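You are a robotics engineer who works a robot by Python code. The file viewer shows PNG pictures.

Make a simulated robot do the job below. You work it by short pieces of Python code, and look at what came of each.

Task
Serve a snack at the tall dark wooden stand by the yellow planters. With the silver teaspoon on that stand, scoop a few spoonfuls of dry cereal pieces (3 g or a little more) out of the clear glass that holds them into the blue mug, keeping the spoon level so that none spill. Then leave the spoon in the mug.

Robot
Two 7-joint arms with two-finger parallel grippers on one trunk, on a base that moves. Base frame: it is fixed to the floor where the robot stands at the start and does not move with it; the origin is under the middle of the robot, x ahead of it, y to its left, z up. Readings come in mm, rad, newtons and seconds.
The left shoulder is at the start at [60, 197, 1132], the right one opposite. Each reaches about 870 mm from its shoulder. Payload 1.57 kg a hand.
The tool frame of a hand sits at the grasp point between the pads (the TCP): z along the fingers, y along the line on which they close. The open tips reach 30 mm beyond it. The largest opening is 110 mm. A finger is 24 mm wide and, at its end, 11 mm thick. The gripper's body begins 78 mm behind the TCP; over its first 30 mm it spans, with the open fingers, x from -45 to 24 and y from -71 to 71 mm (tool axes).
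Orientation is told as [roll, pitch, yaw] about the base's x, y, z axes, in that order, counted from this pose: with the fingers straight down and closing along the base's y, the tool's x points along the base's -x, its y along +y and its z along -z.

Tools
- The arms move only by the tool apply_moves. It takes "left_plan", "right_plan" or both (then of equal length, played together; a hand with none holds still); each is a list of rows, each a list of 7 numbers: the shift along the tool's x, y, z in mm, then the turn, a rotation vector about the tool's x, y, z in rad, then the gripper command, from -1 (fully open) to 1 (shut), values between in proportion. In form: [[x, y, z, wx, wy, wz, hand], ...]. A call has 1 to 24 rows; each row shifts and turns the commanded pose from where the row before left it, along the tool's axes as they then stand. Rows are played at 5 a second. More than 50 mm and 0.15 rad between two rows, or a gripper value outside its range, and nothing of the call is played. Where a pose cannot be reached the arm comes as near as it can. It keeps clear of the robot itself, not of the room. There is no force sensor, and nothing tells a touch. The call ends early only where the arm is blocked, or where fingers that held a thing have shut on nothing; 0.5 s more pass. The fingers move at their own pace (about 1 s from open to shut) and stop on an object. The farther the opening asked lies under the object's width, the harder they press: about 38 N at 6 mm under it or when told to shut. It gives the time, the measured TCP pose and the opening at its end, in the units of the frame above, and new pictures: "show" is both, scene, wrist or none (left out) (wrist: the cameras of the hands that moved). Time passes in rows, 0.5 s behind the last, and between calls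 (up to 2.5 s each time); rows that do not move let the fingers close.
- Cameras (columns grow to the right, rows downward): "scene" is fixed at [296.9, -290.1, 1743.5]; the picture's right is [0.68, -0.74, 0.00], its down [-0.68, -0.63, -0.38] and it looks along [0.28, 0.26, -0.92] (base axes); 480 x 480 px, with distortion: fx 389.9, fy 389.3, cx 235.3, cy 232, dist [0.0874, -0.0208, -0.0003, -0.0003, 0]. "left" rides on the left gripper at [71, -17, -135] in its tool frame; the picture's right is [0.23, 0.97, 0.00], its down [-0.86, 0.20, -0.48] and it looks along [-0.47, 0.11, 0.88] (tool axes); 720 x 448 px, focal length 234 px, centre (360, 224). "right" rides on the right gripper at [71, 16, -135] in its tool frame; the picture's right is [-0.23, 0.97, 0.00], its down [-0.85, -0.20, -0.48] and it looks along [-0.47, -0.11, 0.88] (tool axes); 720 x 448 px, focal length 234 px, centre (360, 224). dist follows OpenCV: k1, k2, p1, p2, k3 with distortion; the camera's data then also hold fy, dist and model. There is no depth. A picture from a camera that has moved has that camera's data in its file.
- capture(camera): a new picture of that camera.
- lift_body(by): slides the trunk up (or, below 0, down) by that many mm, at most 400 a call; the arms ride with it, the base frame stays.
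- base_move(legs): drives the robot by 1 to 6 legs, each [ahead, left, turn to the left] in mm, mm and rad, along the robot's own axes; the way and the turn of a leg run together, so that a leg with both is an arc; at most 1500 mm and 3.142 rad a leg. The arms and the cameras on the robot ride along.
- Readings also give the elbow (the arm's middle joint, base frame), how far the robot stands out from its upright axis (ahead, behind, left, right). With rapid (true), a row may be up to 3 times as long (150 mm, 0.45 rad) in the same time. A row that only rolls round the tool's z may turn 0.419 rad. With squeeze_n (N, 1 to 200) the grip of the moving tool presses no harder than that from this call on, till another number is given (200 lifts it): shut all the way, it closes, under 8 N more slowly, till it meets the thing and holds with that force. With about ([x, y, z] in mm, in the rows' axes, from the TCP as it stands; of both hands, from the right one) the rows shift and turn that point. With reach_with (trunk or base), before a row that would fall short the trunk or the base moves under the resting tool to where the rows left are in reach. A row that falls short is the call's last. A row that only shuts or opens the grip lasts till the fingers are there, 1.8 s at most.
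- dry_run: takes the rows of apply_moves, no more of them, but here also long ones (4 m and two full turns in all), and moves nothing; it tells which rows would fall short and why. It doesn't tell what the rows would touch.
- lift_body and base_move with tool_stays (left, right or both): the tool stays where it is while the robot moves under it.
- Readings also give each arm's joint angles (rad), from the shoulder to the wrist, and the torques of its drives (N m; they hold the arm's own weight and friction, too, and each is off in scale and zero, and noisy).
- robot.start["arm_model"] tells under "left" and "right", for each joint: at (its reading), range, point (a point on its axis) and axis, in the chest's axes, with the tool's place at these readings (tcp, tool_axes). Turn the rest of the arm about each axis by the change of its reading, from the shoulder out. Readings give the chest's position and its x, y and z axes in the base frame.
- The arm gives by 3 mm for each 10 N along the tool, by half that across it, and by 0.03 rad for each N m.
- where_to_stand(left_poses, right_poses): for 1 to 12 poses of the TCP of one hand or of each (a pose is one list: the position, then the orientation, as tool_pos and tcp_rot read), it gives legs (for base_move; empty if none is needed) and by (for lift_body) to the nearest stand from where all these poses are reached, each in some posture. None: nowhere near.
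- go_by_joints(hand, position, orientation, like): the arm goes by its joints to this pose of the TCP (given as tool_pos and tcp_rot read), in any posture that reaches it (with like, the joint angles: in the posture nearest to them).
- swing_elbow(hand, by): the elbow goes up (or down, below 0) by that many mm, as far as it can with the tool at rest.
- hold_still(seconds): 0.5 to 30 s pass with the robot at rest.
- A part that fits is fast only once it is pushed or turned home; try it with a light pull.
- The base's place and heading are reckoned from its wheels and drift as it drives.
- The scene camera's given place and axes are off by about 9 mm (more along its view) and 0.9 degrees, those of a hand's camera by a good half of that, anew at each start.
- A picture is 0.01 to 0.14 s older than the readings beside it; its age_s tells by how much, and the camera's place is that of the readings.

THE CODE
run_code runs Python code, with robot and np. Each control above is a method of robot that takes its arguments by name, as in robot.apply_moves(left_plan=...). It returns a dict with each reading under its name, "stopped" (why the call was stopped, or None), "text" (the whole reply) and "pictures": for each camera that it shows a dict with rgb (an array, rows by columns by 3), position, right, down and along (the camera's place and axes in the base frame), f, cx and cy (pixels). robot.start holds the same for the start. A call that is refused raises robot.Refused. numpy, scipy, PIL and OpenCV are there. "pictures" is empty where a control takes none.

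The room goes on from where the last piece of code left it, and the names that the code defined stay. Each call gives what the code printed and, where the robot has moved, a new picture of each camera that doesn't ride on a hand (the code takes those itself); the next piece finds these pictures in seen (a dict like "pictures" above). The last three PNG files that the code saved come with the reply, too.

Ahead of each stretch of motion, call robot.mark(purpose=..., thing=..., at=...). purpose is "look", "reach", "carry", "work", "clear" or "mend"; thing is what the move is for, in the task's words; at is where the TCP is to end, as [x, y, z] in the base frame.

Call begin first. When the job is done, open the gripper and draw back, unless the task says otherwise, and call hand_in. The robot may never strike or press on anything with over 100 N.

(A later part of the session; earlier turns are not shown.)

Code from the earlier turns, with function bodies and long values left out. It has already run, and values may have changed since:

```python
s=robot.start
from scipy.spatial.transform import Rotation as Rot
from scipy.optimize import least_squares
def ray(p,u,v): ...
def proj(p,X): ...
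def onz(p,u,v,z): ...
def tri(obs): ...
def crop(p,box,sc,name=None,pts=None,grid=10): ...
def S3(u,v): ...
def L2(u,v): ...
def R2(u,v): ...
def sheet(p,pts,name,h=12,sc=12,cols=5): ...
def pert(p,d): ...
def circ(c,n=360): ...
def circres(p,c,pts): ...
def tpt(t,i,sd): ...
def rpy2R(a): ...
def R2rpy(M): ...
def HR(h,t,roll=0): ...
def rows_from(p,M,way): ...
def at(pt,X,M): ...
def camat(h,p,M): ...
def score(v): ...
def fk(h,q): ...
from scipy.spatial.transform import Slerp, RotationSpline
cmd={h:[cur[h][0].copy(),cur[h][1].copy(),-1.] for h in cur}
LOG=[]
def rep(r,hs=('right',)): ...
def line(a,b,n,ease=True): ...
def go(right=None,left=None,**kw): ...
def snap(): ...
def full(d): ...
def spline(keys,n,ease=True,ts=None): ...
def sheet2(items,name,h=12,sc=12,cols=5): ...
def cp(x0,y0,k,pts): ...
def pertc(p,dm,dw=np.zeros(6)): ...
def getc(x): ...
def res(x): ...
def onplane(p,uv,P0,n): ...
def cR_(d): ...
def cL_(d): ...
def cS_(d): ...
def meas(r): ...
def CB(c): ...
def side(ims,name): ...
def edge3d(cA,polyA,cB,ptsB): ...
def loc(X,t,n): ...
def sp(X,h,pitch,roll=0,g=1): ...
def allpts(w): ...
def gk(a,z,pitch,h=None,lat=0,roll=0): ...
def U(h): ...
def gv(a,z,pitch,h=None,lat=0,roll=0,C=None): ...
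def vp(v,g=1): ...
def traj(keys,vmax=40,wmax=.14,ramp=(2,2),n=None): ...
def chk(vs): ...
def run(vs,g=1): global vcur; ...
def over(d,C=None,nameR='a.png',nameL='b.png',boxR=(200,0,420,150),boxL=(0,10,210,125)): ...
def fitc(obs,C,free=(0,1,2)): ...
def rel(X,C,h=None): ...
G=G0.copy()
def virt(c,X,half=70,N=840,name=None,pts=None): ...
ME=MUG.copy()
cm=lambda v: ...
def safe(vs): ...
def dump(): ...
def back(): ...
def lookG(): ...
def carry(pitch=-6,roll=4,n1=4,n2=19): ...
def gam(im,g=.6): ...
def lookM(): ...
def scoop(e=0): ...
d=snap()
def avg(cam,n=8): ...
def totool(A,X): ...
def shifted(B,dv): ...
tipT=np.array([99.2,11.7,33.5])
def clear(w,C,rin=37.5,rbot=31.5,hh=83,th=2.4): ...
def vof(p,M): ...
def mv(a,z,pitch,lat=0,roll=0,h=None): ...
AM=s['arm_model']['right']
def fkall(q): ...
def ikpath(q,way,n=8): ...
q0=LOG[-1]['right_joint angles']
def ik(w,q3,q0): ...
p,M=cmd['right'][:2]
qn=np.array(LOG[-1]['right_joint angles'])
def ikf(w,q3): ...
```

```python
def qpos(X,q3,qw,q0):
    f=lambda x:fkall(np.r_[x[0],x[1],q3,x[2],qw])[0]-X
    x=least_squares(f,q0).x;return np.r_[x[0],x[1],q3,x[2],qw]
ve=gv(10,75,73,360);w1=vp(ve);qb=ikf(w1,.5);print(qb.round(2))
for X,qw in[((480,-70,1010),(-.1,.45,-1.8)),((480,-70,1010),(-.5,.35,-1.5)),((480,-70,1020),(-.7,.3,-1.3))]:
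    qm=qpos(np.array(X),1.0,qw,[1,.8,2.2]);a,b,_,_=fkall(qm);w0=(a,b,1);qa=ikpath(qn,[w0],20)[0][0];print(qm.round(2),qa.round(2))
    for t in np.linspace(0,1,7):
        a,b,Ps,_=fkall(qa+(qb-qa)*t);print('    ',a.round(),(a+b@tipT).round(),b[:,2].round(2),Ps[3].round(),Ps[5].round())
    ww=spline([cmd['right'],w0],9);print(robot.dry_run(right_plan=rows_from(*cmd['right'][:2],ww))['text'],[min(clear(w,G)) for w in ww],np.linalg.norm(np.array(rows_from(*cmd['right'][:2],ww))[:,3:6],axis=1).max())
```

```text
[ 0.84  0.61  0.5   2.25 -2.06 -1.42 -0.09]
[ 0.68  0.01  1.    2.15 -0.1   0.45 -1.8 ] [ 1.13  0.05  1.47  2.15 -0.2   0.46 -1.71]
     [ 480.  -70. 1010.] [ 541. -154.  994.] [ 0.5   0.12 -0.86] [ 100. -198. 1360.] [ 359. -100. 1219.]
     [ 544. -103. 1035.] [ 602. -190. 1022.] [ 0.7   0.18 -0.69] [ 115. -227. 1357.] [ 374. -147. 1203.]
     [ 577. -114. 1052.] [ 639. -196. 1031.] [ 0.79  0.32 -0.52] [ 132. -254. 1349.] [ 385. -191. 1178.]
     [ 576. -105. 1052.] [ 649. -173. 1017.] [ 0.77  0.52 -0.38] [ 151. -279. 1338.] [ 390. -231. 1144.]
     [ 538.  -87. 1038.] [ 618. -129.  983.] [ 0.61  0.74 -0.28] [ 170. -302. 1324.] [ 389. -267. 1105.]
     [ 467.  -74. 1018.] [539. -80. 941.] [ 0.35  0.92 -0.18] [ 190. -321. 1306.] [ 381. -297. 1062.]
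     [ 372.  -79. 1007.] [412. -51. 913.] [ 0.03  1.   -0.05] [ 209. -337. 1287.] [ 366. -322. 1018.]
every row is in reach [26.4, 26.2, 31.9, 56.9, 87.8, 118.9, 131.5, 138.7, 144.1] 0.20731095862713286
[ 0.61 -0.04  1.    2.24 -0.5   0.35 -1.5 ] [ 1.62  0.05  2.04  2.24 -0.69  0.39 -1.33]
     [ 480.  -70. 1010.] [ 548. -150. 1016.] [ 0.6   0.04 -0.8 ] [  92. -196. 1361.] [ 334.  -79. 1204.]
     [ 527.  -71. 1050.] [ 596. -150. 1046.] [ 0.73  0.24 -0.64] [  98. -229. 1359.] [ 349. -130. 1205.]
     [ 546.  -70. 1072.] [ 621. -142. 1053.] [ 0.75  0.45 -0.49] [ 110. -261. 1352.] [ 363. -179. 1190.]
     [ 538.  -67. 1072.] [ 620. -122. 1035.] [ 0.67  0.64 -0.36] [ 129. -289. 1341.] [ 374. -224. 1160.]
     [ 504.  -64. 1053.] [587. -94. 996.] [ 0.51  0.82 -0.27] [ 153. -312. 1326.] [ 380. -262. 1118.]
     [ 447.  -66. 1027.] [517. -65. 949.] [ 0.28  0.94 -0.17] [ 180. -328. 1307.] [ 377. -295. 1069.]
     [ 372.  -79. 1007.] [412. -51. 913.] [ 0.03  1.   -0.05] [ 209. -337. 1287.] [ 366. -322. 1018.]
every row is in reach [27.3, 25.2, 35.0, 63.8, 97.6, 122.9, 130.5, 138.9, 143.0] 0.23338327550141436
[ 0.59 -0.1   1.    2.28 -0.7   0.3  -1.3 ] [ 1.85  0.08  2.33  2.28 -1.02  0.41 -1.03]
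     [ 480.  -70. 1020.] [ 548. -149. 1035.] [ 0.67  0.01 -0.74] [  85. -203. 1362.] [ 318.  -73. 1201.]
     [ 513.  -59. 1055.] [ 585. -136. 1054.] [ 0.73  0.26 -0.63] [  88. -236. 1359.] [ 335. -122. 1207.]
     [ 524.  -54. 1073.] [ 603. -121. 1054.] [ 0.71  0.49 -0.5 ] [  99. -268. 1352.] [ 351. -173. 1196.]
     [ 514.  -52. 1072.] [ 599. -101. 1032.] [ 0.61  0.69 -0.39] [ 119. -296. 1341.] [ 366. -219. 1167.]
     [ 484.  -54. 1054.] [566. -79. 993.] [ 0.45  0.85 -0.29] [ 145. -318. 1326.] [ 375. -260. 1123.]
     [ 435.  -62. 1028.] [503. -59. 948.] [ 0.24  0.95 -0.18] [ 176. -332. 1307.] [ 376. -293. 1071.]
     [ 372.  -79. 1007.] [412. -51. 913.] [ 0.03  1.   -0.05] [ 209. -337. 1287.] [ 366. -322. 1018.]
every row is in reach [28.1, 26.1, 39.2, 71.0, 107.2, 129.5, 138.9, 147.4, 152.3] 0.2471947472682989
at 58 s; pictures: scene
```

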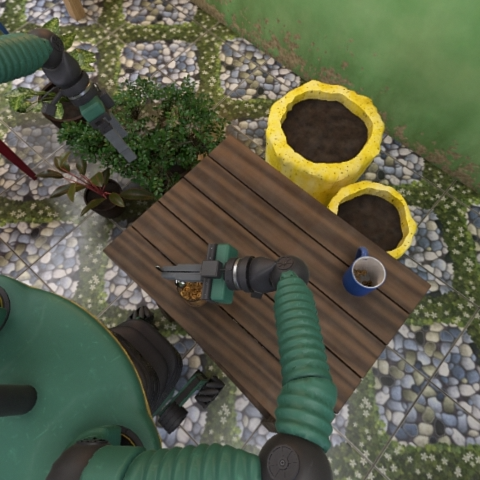

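```python
H,HM=360,305
qm=qpos(np.array((465,-70,1020)),1.0,(0,.68,-1.85),[1,.8,2.2]);a,b,_,_=fkall(qm);w0=(a,b,1)
ww=line(cmd['right'],w0,10);rr=np.array(rows_from(*cmd['right'][:2],ww));print(np.linalg.norm(rr[:,3:6],axis=1).max(),[min(clear(w,G)) for w in ww])
qa=ikpath(qn,[w0],20)[0][0];zz=[fkall(qa+(qb-qa)*t)[0].round() for t in np.linspace(0,1,9)];print(zz)
assert min(z[2] for z in zz)>965
robot.mark(purpose='mend',thing='silver teaspoon',at=w1[0].round().tolist())
r=go(right=ww)
if not r['stopped']:
    try:
        r=robot.go_by_joints(hand='right',position=w1[0].tolist(),orientation=R2rpy(w1[1]).tolist(),like=qb.tolist())
        cmd['right']=[w1[0].copy(),w1[1].copy(),1];vcur=ve.copy();rep(r);print(r['text'])
    except robot.Refused as e:print('refused',e)
d=snap();full(d)
```

```text
0.16833556655181975 [23.7, 29.8, 30.3, 44.8, 68.4, 94.5, 119.5, 140.6, 146.4, 150.2]
[array([ 465.,  -70., 1020.]), array([ 527., -107., 1028.]), array([ 570., -129., 1038.]), array([ 593., -134., 1044.]), array([ 592., -125., 1042.]), array([ 568., -106., 1032.]), array([ 520.,  -87., 1019.]), array([ 452.,  -76., 1008.]), array([ 372.,  -79., 1007.])]
Traceback (most recent call last):
  File "code43", line 8, in <module>
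    r=go(right=ww)
  File "code10", line 20, in go
    r=robot.apply_moves(**a,**kw)
Refused: row 4 steps farther than a row can; nothing moved
at 58 s; pictures: scene
```

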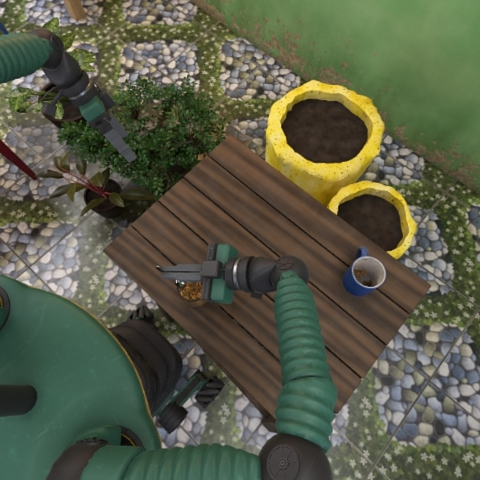

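```python
ww=line(cmd['right'],w0,12)
r=go(right=ww)
if not r['stopped']:
    try:
        r=robot.go_by_joints(hand='right',position=w1[0].tolist(),orientation=R2rpy(w1[1]).tolist(),like=qb.tolist())
        cmd['right']=[w1[0].copy(),w1[1].copy(),1];vcur=ve.copy();rep(r);print(r['text'])
    except robot.Refused as e:print('refused',e)
d=snap();full(d)
```

```text
right t 61.1 stop None pos [467.8, -68.1, 1020.5] cmd [ 465.  -70. 1020.] rot [-0.391, 0.08, 2.137] cmd [-0.389  0.078  2.13 ] open 1.4
   q [1.126, 0.122, 1.482, 2.053, -0.164, 0.681, -1.714] tau [0.09, -1.87, 2.13, -6.68, 0.03, -0.62, -0.05] chest [1.0, 2.1, 1051.2]
refused it found no way there; nothing moved
snap 17
at 61 s; pictures: scene, l.png, r.png
```

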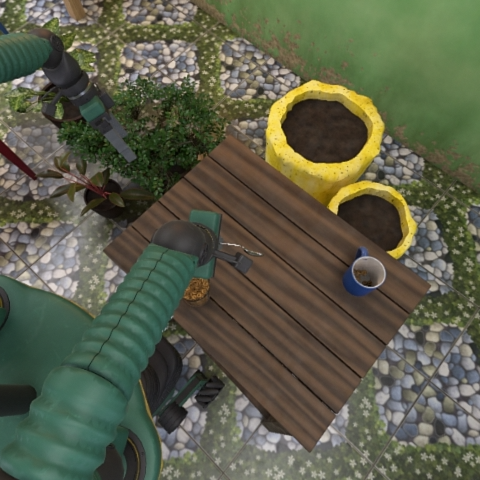

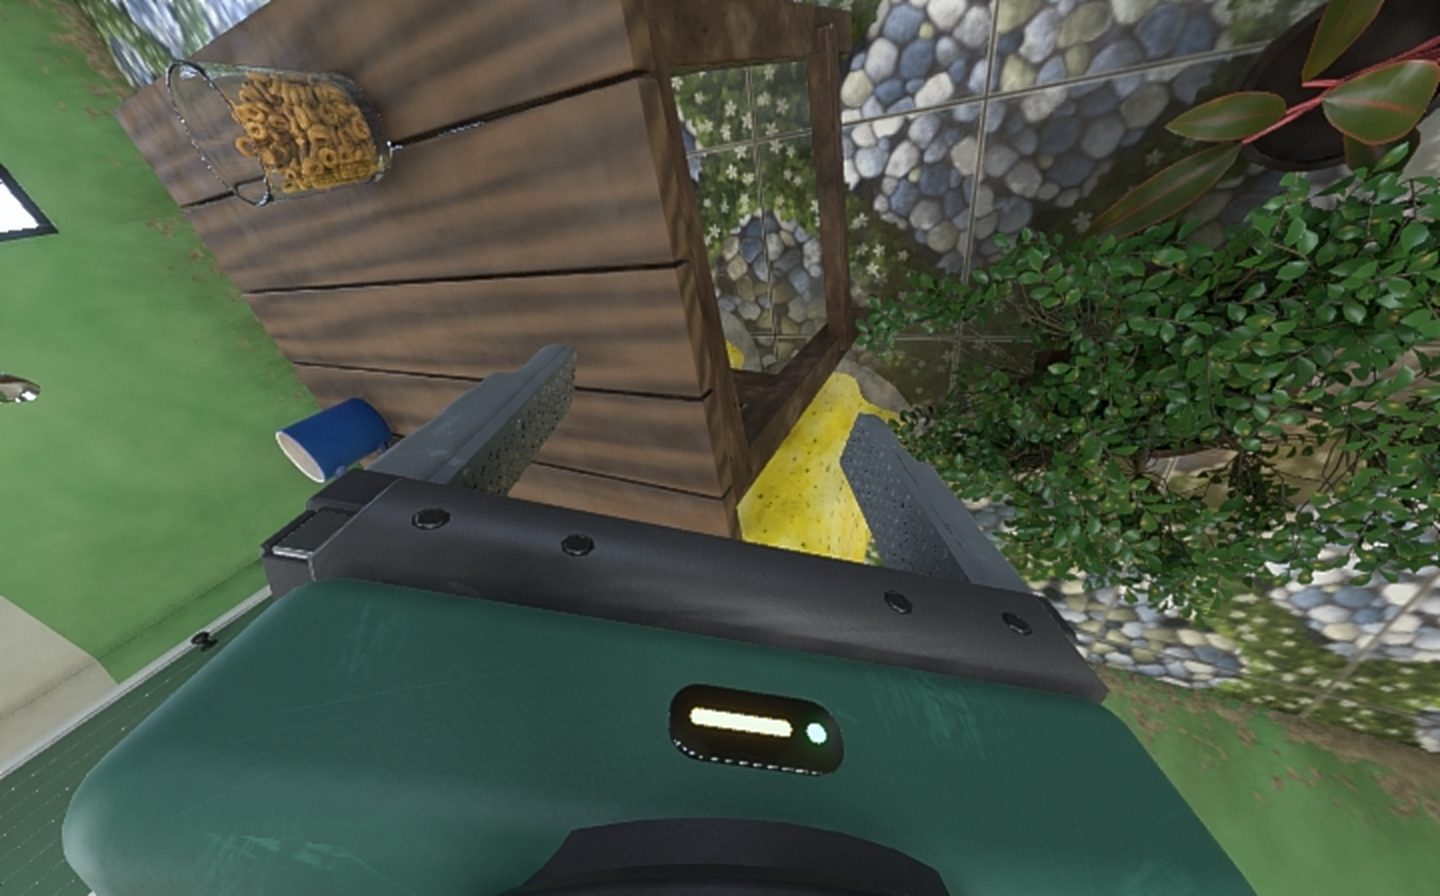

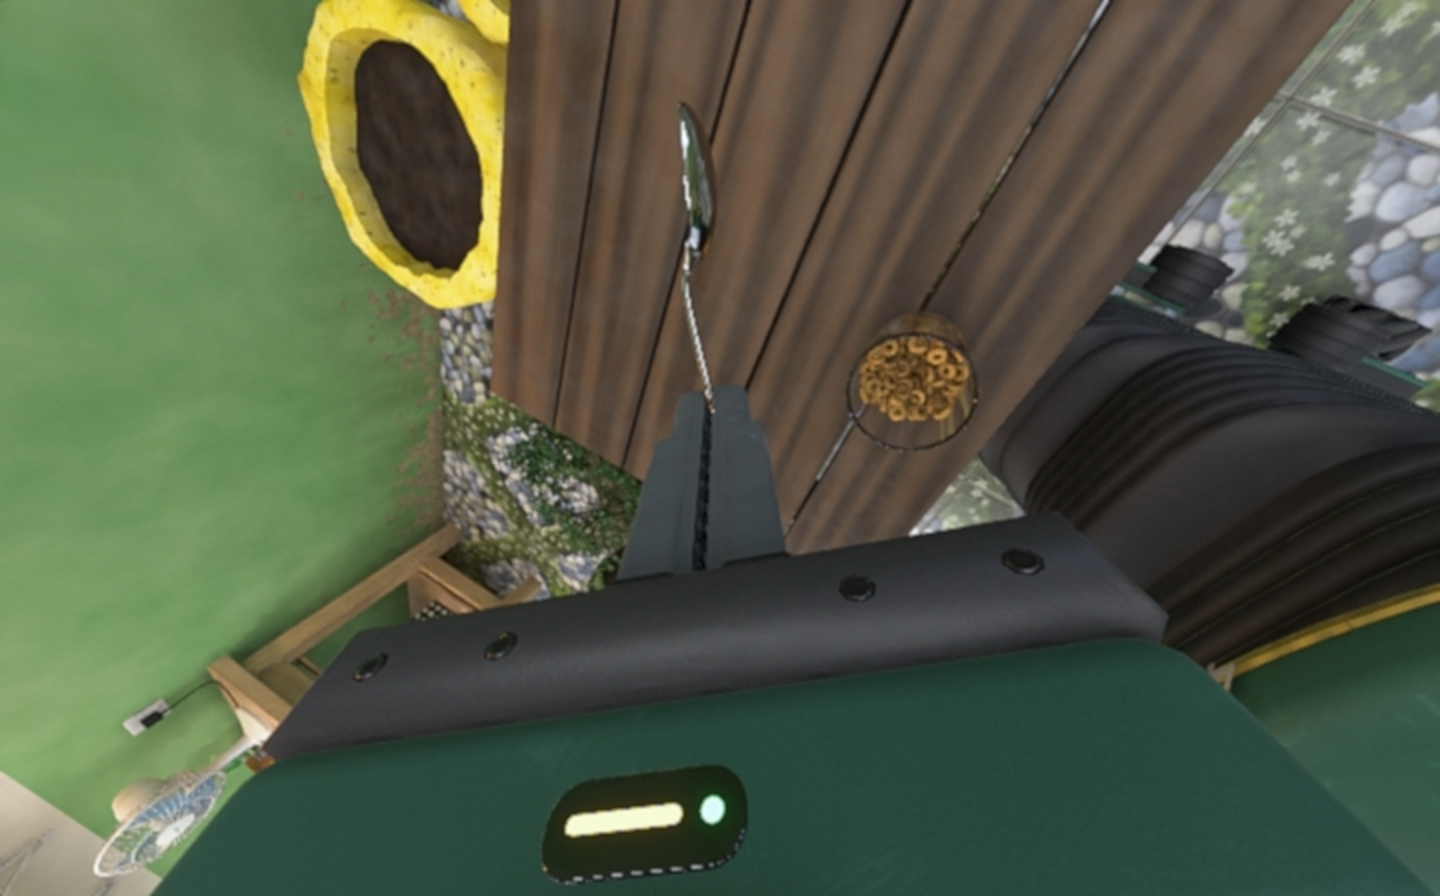

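```python
qa=np.array(LOG[-1]['right_joint angles'])
way=[(*fkall(qa+(qb-qa)*t)[:2],1) for t in np.linspace(0,1,15)[1:]]+[vp(v) for v in[gv(-11,-32,73),gv(23,-59,58),gv(25,30,-3),mv(19,28,-3),mv(0,-40,72)]]
print(robot.dry_run(right_plan=rows_from(*cmd['right'][:2],way))['text'])
print(robot.where_to_stand(right_poses=[[*map(float,w[0]),*map(float,R2rpy(w[1]))] for w in way[-6:]])['text'])
```

```text
every row is in reach
legs: []
by: 0.0
at 61 s; pictures: scene
```

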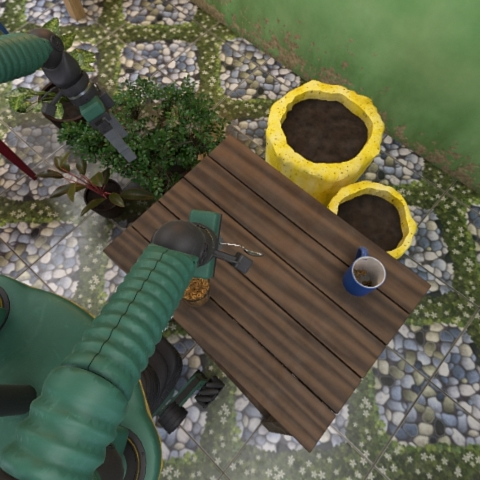

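```python
ve=gv(-4,30,73);w1=vp(ve);qb=ikf(w1,.5)
n=19;u=np.arange(1,n+1)/n;u=.55*u+.45*(3*u*u-2*u**3)
p0,M0=fkall(qa)[:2];dp=cmd['right'][0]-p0;dR=Rot.from_matrix(cmd['right'][1]@M0.T).as_rotvec()
way=[]
for t in u:
    a,b=fkall(qa+(qb-qa)*t)[:2];way.append((a+dp*(1-t),Rot.from_rotvec(dR*(1-t)).as_matrix()@b,1))
rr=np.array(rows_from(*cmd['right'][:2],way));print(np.linalg.norm(rr[:,:3],axis=1).round(),np.linalg.norm(rr[:,3:6],axis=1).max());print([min(clear(w,G)) for w in way],min(min(clear(w,ME)) for w in way))
dr=robot.dry_run(right_plan=rows_from(*cmd['right'][:2],way+[vp(v) for v in[gv(-11,-32,73),gv(23,-59,58),gv(25,30,-3),mv(19,28,-3),mv(0,-40,72)]]))['text'];print(dr)
if 'every' in dr and np.linalg.norm(rr[:,:3],axis=1).max()<50 and min(min(clear(w,G)) for w in way)>18:
    robot.mark(purpose='mend',thing='silver teaspoon',at=w1[0].round().tolist())
    r=go(right=way);vcur=ve.copy();print(r['right_elbow']);d=snap();over(d,boxR=(220,0,440,220));crop(d['scene'],(130,240,250,340),10,'c.png')
```

```text
[21. 23. 24. 23. 21. 17. 12.  7.  7. 12. 18. 24. 28. 31. 32. 31. 30. 27. 22.] 0.14783825120767072
[155.4, 164.9, 178.3, 194.0, 199.4, 196.3, 192.6, 187.1, 179.1, 168.4, 156.2, 144.3, 135.2, 119.8, 100.3, 66.2, 39.4, 32.8, 41.9] 164.5
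every row is in reach
right t 66.0 stop None pos [357.8, -77.7, 960.5] cmd [358.3 -79.3 961.7] rot [-1.478, -1.055, 3.04] cmd [-1.478 -1.055  3.035] open 1.7
   q [1.581, 1.866, 1.433, 2.271, -0.449, 0.859, -1.934] tau [-0.38, -8.3, 7.79, 1.45, 0.94, -0.33, -0.05] chest [2.1, -0.4, 1052.5]
[93.1, -492.9, 956.6]
snap 18
tip by cam [398.6 -47.8 866.9] planned [397.6 -51.2 866.1]
at 66 s; pictures: scene, a.png, b.png, c.png
```

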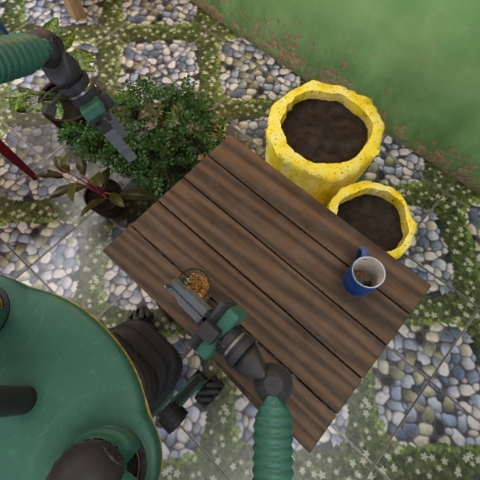

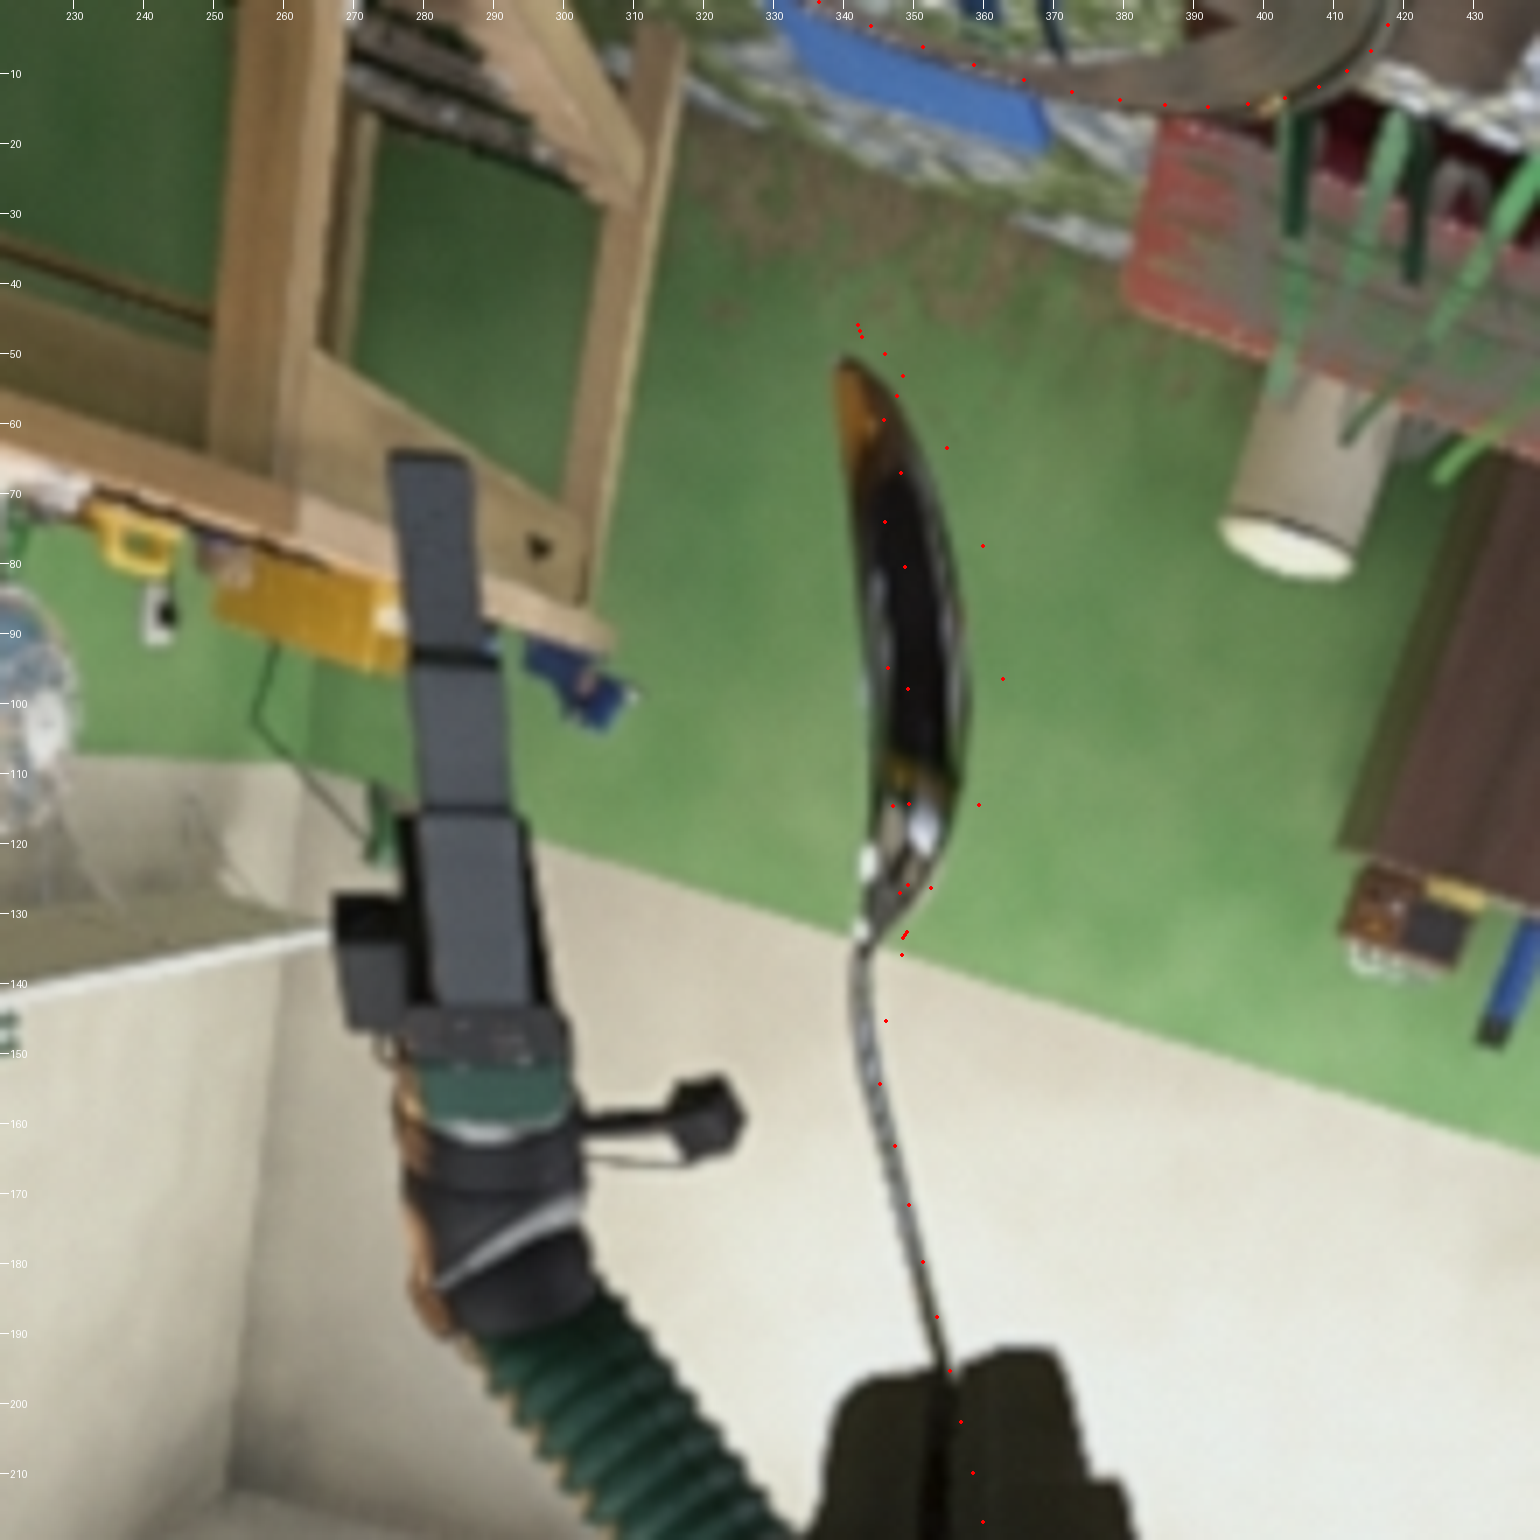

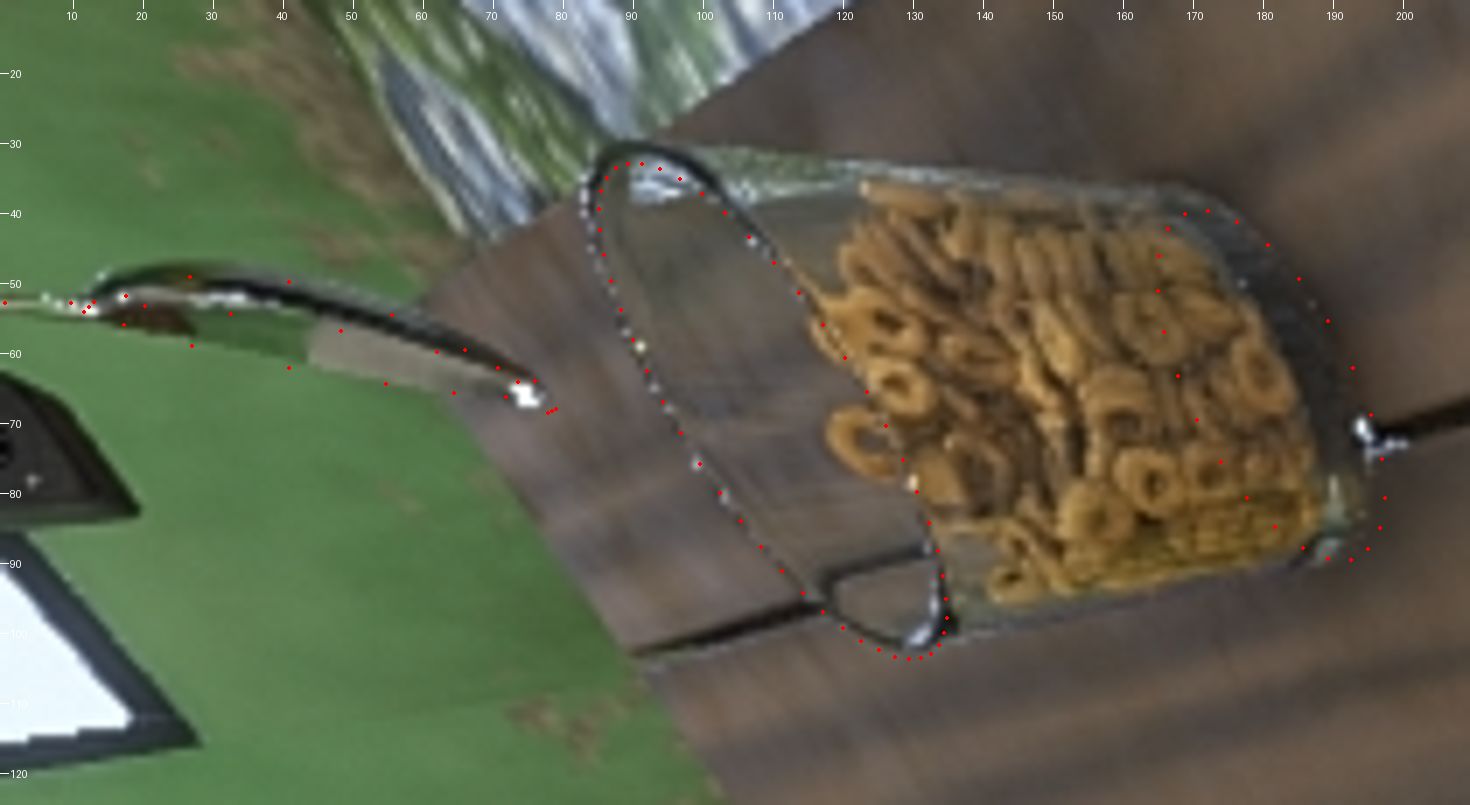

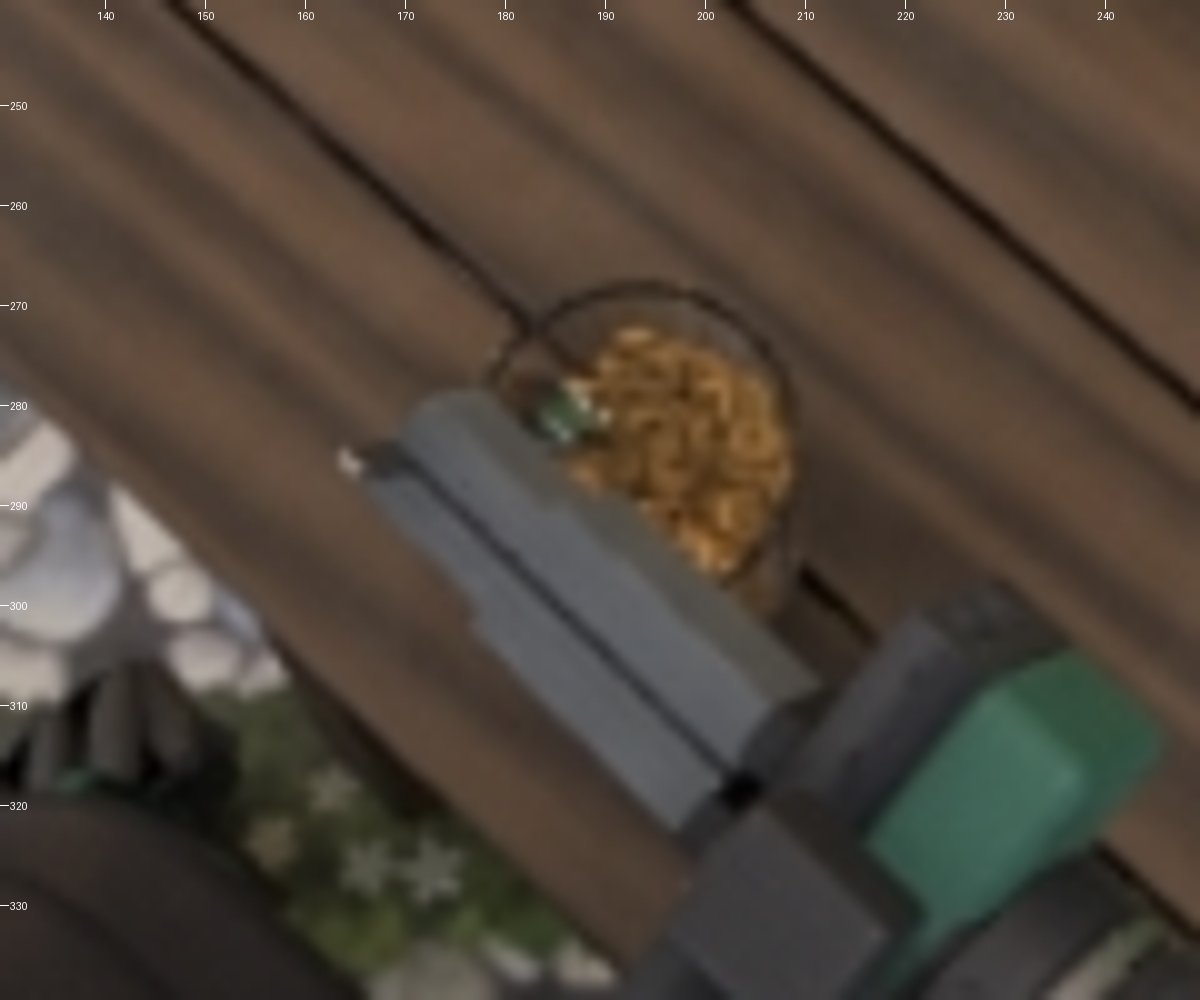

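```python
print(LOG[-1]['text'])
def ik7(w,q7,q0):
    def f(x):
        p,M,_,_=fkall(np.r_[x,q7]);return np.r_[(p-w[0])/300,Rot.from_matrix(w[1]@M.T).as_rotvec()]
    o=least_squares(f,q0[:6]);return np.r_[o.x,q7],o.cost
for h in(345,350,360,375):
    q,c=ik7(vp(gv(25,30,-3,h)),-2.95,np.array([1.8,2.3,1.2,2.1,-.8,1.2]));print('glass',h,q.round(2),fkall(q)[2][[3,5]].round().tolist(),round(c,5))
for h in(300,305,315,325,332):
    q,c=ik7(vp(mv(19,28,-3,h=h)),-2.95,np.array([1.4,2.2,1.6,1.4,-.8,.8]));print('mug',h,q.round(2),fkall(q)[2][[3,5]].round().tolist(),round(c,5))
for hh,hm in[(360,305),(360,318),(350,310),(350,320),(370,315)]:
  for pt in(-3,-10,-18):
    way=[vp(v) for v in[gv(-11,-32,73,hh),gv(23,-59,58,hh),gv(31,-26,28,hh),gv(25,30,pt,hh),(gv(25,30,pt,hh)+mv(19,28,pt,h=hm))/2,mv(19,28,pt,h=hm),mv(0,-40,72,h=hm)]]
    print(hh,hm,pt,robot.dry_run(right_plan=rows_from(*cmd['right'][:2],way))['text'][:150])
```

```text
t: 66.0
left_tool_pos: [540.5, 326.7, 906.1]
left_tcp_rot: [-0.421, -0.249, -0.314]
left_opening: 110.0
left_joint angles: [0.595, 0.744, 0.168, 1.393, 0.384, 1.178, -1.012]
left_joint torques: [0.78, -17.1, 2.6, -5.63, 0.65, 0.37, -0.15]
left_elbow: [257.5, 325.3, 1258.8]
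right_tool_pos: [357.8, -77.7, 960.5]
right_tcp_rot: [-1.478, -1.055, 3.04]
right_opening: 1.7
right_joint angles: [1.581, 1.866, 1.433, 2.271, -0.449, 0.859, -1.934]
right_joint torques: [-0.38, -8.3, 7.79, 1.45, 0.94, -0.33, -0.05]
right_elbow: [93.1, -492.9, 956.6]
right joints allow a turn about the tool's z of: [6.283, -1.396]
trunk travel left (down, up): [-547.0, 443.0]
robot x, y, heading: [-1.4, -1.4, -0.002]
stands out: [580.0, 289.0, 501.0, 570.0]
chest position: [2.1, -0.4, 1052.5]
chest axes: [[1.0, 0.0, -0.0021], [0.0, 1.0, 0.0001], [0.0021, -0.0001, 1.0]]
glass 345 [ 4.12  2.71 -0.39  2.41 -1.57  1.91 -2.95] [[16.0, -105.0, 755.0], [247.0, -290.0, 850.0]] 1e-05
glass 350 [ 3.29  2.82  0.27  2.34 -1.41  1.68 -2.95] [[-5.0, -196.0, 745.0], [268.0, -303.0, 849.0]] 0.0
glass 360 [ 2.54  2.88  0.92  2.19 -1.26  1.71 -2.95] [[29.0, -253.0, 744.0], [314.0, -322.0, 849.0]] 0.0
glass 375 [ 1.56  2.9   1.84  1.95 -1.14  1.9  -2.95] [[96.0, -281.0, 751.0], [387.0, -336.0, 849.0]] 0.0
mug 300 [ 1.5   2.43  1.68  1.73 -1.27  0.42 -2.95] [[110.0, -398.0, 817.0], [420.0, -393.0, 850.0]] 0.0
mug 305 [ 1.14  2.76  2.38  1.67 -1.57  0.92 -2.95] [[142.0, -314.0, 772.0], [425.0, -416.0, 851.0]] 1e-05
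mug 315 [ 0.9   2.71  2.75  1.56 -1.57  1.22 -2.95] [[172.0, -314.0, 783.0], [436.0, -456.0, 868.0]] 0.00217
mug 325 [ 0.75  2.61  2.99  1.42 -1.57  1.48 -2.95] [[202.0, -321.0, 801.0], [451.0, -490.0, 882.0]] 0.00844
mug 332 [ 0.7   2.53  3.09  1.32 -1.57  1.63 -2.95] [[221.0, -328.0, 816.0], [461.0, -511.0, 891.0]] 0.01603
360 305 -3 right hand would fall short: row 4, 5, 6 (row 4: the arm would meet the robot's body; short by 5.0 mm and 0.209 rad; another posture of the arm reache
360 305 -10 right hand would fall short: row 4, 5, 6, 7 (row 4: the arm would meet the robot's body; short by 7.0 mm and 0.349 rad; another posture of the arm rea
360 305 -18 right hand would fall short: row 4, 5, 6, 7 (row 4: the arm would meet the robot's body; short by 15.0 mm and 0.489 rad; another posture of the arm re
360 318 -3 right hand would fall short: row 4, 5, 6, 7 (row 4: the arm would meet the robot's body; short by 5.0 mm and 0.209 rad; another posture of the arm rea
360 318 -10 right hand would fall short: row 4, 5, 6, 7 (row 4: the arm would meet the robot's body; short by 7.0 mm and 0.349 rad; another posture of the arm rea
360 318 -18 right hand would fall short: row 4, 5, 6, 7 (row 4: the arm would meet the robot's body; short by 15.0 mm and 0.489 rad; another posture of the arm re
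350 310 -3 right hand would fall short: row 4, 5, 6 (row 4: the arm would meet the robot's body; short by 5.0 mm and 0.209 rad; another posture of the arm reache
350 310 -10 right hand would fall short: row 4, 5, 6, 7 (row 4: the arm would meet the robot's body; short by 7.0 mm and 0.332 rad; another posture of the arm rea
350 310 -18 right hand would fall short: row 4, 5, 6, 7 (row 4: the arm would meet the robot's body; short by 15.0 mm and 0.489 rad; another posture of the arm re
350 320 -3 right hand would fall short: row 4, 5, 6, 7 (row 4: the arm would meet the robot's body; short by 5.0 mm and 0.209 rad; another posture of the arm rea
350 320 -10 right hand would fall short: row 4, 5, 6, 7 (row 4: the arm would meet the robot's body; short by 7.0 mm and 0.332 rad; another posture of the arm rea
350 320 -18 right hand would fall short: row 4, 5, 6, 7 (row 4: the arm would meet the robot's body; short by 15.0 mm and 0.489 rad; another posture of the arm re
370 315 -3 right hand would fall short: row 4, 5, 6, 7 (row 4: the arm would meet the robot's body; short by 6.0 mm and 0.279 rad; another posture of the arm rea
370 315 -10 right hand would fall short: row 4, 5, 6, 7 (row 4: the arm would meet the robot's body; short by 7.0 mm and 0.349 rad; another posture of the arm rea
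370 315 -18 right hand would fall short: row 4, 5, 6, 7 (row 4: the arm would meet the robot's body; short by 15.0 mm and 0.506 rad; another posture of the arm re
at 66 s; pictures: scene
```

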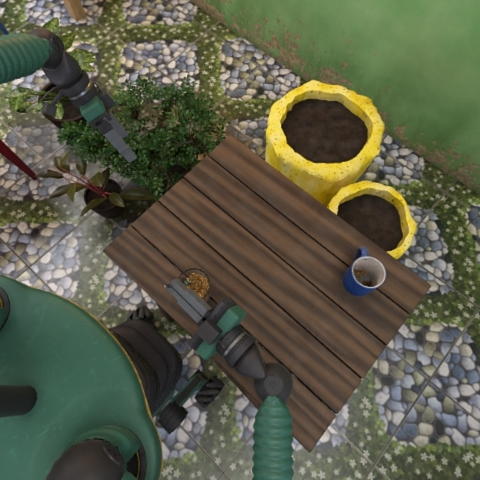

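```python
p,M=cmd['right'][:2];qa=np.array(LOG[-1]['right_joint angles'])
spin=[(p,M@Rot.from_rotvec([0,0,a]).as_matrix(),1) for a in np.linspace(0,2*np.pi,9)[1:]]
for hh,hm in[(360,305),(350,300),(345,300),(345,292)]:
    vv=[gv(-11,-32,73,hh),gv(23,-59,58,hh),gv(31,-26,28,hh),gv(25,30,-6,hh),(gv(25,30,-6,hh)+mv(19,28,-6,h=hm))/2,mv(19,28,-6,h=hm),mv(0,-40,72,h=hm),mv(0,25,72,h=hm),gv(-11,25,73,hh)]
    way=spin+[vp(v) for v in vv]
    print(hh,hm,robot.dry_run(right_plan=rows_from(p,M,way))['text'][:200])
    for q,e in ikpath(qa,way)[7:]:print('   ',q.round(2),e.round())
```

```text
360 305 right hand would fall short: row 16, 17 (row 16: joint 7 at its end (1 is at the shoulder); short by 49.0 mm and 0.0 rad; another posture of the arm reaches the last pose; with reach_with the robot lo
    [0.83 0.75 0.45 2.27 1.04 1.34 2.93] [ 230. -358. 1257.]
    [0.8  0.95 0.39 2.22 1.   1.26 2.81] [ 260. -382. 1204.]
    [0.81 1.11 0.4  2.11 0.96 1.21 2.53] [ 273. -399. 1159.]
    [0.94 1.19 0.46 2.17 0.87 1.12 1.99] [ 251. -429. 1137.]
    [1.06 1.28 0.55 2.17 0.74 1.04 1.46] [ 225. -456. 1110.]
    [1.21 1.33 0.64 1.97 1.03 1.01 1.48] [ 188. -478. 1098.]
    [1.17 1.47 0.81 1.64 1.42 0.79 1.41] [ 205. -474. 1056.]
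    [1.09 1.28 0.73 1.56 1.4  0.84 3.02] [ 222. -457. 1115.]
    [1.13 1.12 0.78 1.64 1.43 0.81 3.11] [ 208. -449. 1163.]
    [1.12 0.9  0.76 2.29 0.87 1.12 3.06] [ 196. -419. 1223.]
350 300 every row is in reach
    [0.83 0.75 0.45 2.27 1.04 1.34 2.93] [ 230. -358. 1257.]
    [0.86 0.95 0.4  2.38 1.18 1.17 2.63] [ 247. -394. 1206.]
    [0.87 1.11 0.4  2.27 1.14 1.13 2.34] [ 260. -411. 1159.]
    [0.97 1.2  0.43 2.32 1.08 1.04 1.76] [ 242. -437. 1133.]
    [1.09 1.29 0.49 2.32 0.98 0.96 1.19] [ 218. -461. 1107.]
    [1.2  1.31 0.61 2.09 1.27 0.97 1.25] [ 191. -476. 1102.]
    [1.13 1.44 0.77 1.72 1.67 0.83 1.21] [ 216. -467. 1067.]
    [1.14 1.3  0.8  1.65 1.55 0.74 2.84] [ 211. -464. 1110.]
    [1.18 1.14 0.87 1.73 1.58 0.7  2.93] [ 196. -457. 1158.]
    [1.25 0.92 0.83 2.46 1.02 0.95 2.91] [ 168. -437. 1219.]
345 300 every row is in reach
    [0.83 0.75 0.45 2.27 1.04 1.34 2.93] [ 230. -358. 1257.]
    [0.89 0.96 0.41 2.45 1.28 1.14 2.52] [ 243. -400. 1203.]
    [0.89 1.12 0.4  2.34 1.25 1.1  2.22] [ 256. -417. 1156.]
    [0.98 1.22 0.41 2.38 1.21 1.03 1.62] [ 241. -440. 1128.]
    [1.07 1.3  0.45 2.39 1.12 0.96 1.03] [ 221. -460. 1103.]
    [1.16 1.29 0.57 2.13 1.38 1.01 1.16] [ 200. -470. 1108.]
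    [1.08 1.39 0.7  1.72 1.72 0.89 1.23] [ 227. -459. 1079.]
    [1.11 1.27 0.76 1.65 1.58 0.78 2.84] [ 217. -459. 1118.]
    [1.15 1.11 0.82 1.73 1.61 0.74 2.93] [ 202. -450. 1166.]
    [1.26 0.9  0.81 2.54 1.16 0.93 2.77] [ 164. -435. 1224.]
345 292 every row is in reach
    [0.83 0.75 0.45 2.27 1.04 1.34 2.93] [ 230. -358. 1257.]
    [0.89 0.96 0.41 2.45 1.28 1.14 2.52] [ 243. -400. 1203.]
    [0.89 1.12 0.4  2.34 1.25 1.1  2.22] [ 256. -417. 1156.]
    [0.98 1.22 0.41 2.38 1.21 1.03 1.62] [ 241. -440. 1128.]
    [1.07 1.3  0.45 2.39 1.12 0.96 1.03] [ 221. -460. 1103.]
    [1.19 1.32 0.6  2.19 1.48 0.97 1.04] [ 193. -476. 1099.]
    [1.09 1.44 0.78 1.81 1.98 0.87 0.93] [ 226. -461. 1067.]
    [1.28 1.48 1.05 1.78 1.8  0.49 2.4 ] [ 179. -486. 1061.]
    [1.32 1.34 1.14 1.85 1.91 0.43 2.41] [ 167. -485. 1106.]
    [1.45 1.11 1.   2.54 0.95 0.69 2.95] [ 124. -478. 1171.]
at 66 s; pictures: scene
```

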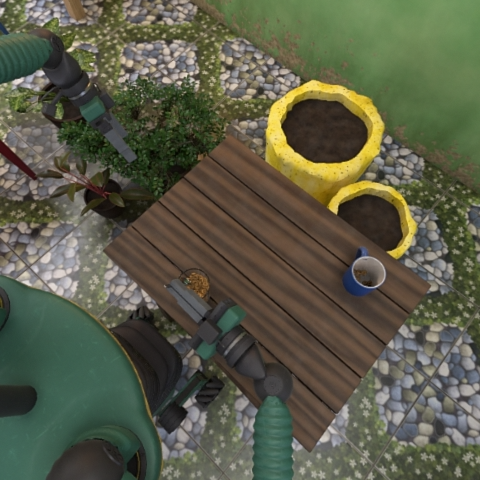

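```python
H,HM=350,298
ve=gv(-8,16,72);w1=vp(ve)
st=np.array([.12,.26,.38]+[.41]*11+[.35,.24]);ang=np.cumsum(st);print(ang[-1])
way=[(p,M@Rot.from_rotvec([0,0,a]).as_matrix(),1) for a in ang]
sl=Slerp([0,1],Rot.from_matrix([way[-1][1],w1[1]]));way+=[(p+(w1[0]-p)*k,sl(t).as_matrix(),1) for t,k in[(.3,.15),(.58,.42),(.8,.72),(.94,.92),(1,1)]]
rr=np.array(rows_from(p,M,way));print(np.linalg.norm(rr[:,3:6],axis=1).round(2),min(min(clear(w,G)) for w in way))
rr[:16,:5]=0
dr=robot.dry_run(right_plan=rr.tolist())['text'];print(dr)
if 'every' in dr and min(min(clear(w,G)) for w in way)>15:
    robot.mark(purpose='mend',thing='silver teaspoon',at=w1[0].round().tolist())
    r=robot.apply_moves(right_plan=rr.tolist());cmd['right']=[w1[0].copy(),w1[1].copy(),1];rep(r);vcur=ve.copy();print(r['right_elbow']);d=snap();over(d,boxR=(220,0,440,220));crop(d['scene'],(130,240,250,340),10,'c.png')
```

```text
5.86
[0.12 0.26 0.38 0.41 0.41 0.41 0.41 0.41 0.41 0.41 0.41 0.41 0.41 0.41 0.35 0.24 0.13 0.13 0.1  0.06 0.03] 22.6
every row is in reach
right t 70.7 stop None pos [347.1, -69.0, 946.0] cmd [348.5 -70.4 946.9] rot [-1.483, -1.036, 2.864] cmd [-1.481 -1.037  2.863] open 1.7
   q [0.888, 0.761, 0.456, 2.449, 1.208, 1.232, 2.7] tau [-0.46, -10.03, 3.31, -1.14, 0.06, 1.47, 0.0] chest [2.4, -0.6, 1051.8]
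[221.3, -373.1, 1254.5]
snap 19
tip by cam [394.6 -45.  853.7] planned [393.7 -49.8 852.1]
at 71 s; pictures: scene, a.png, b.png, c.png
```

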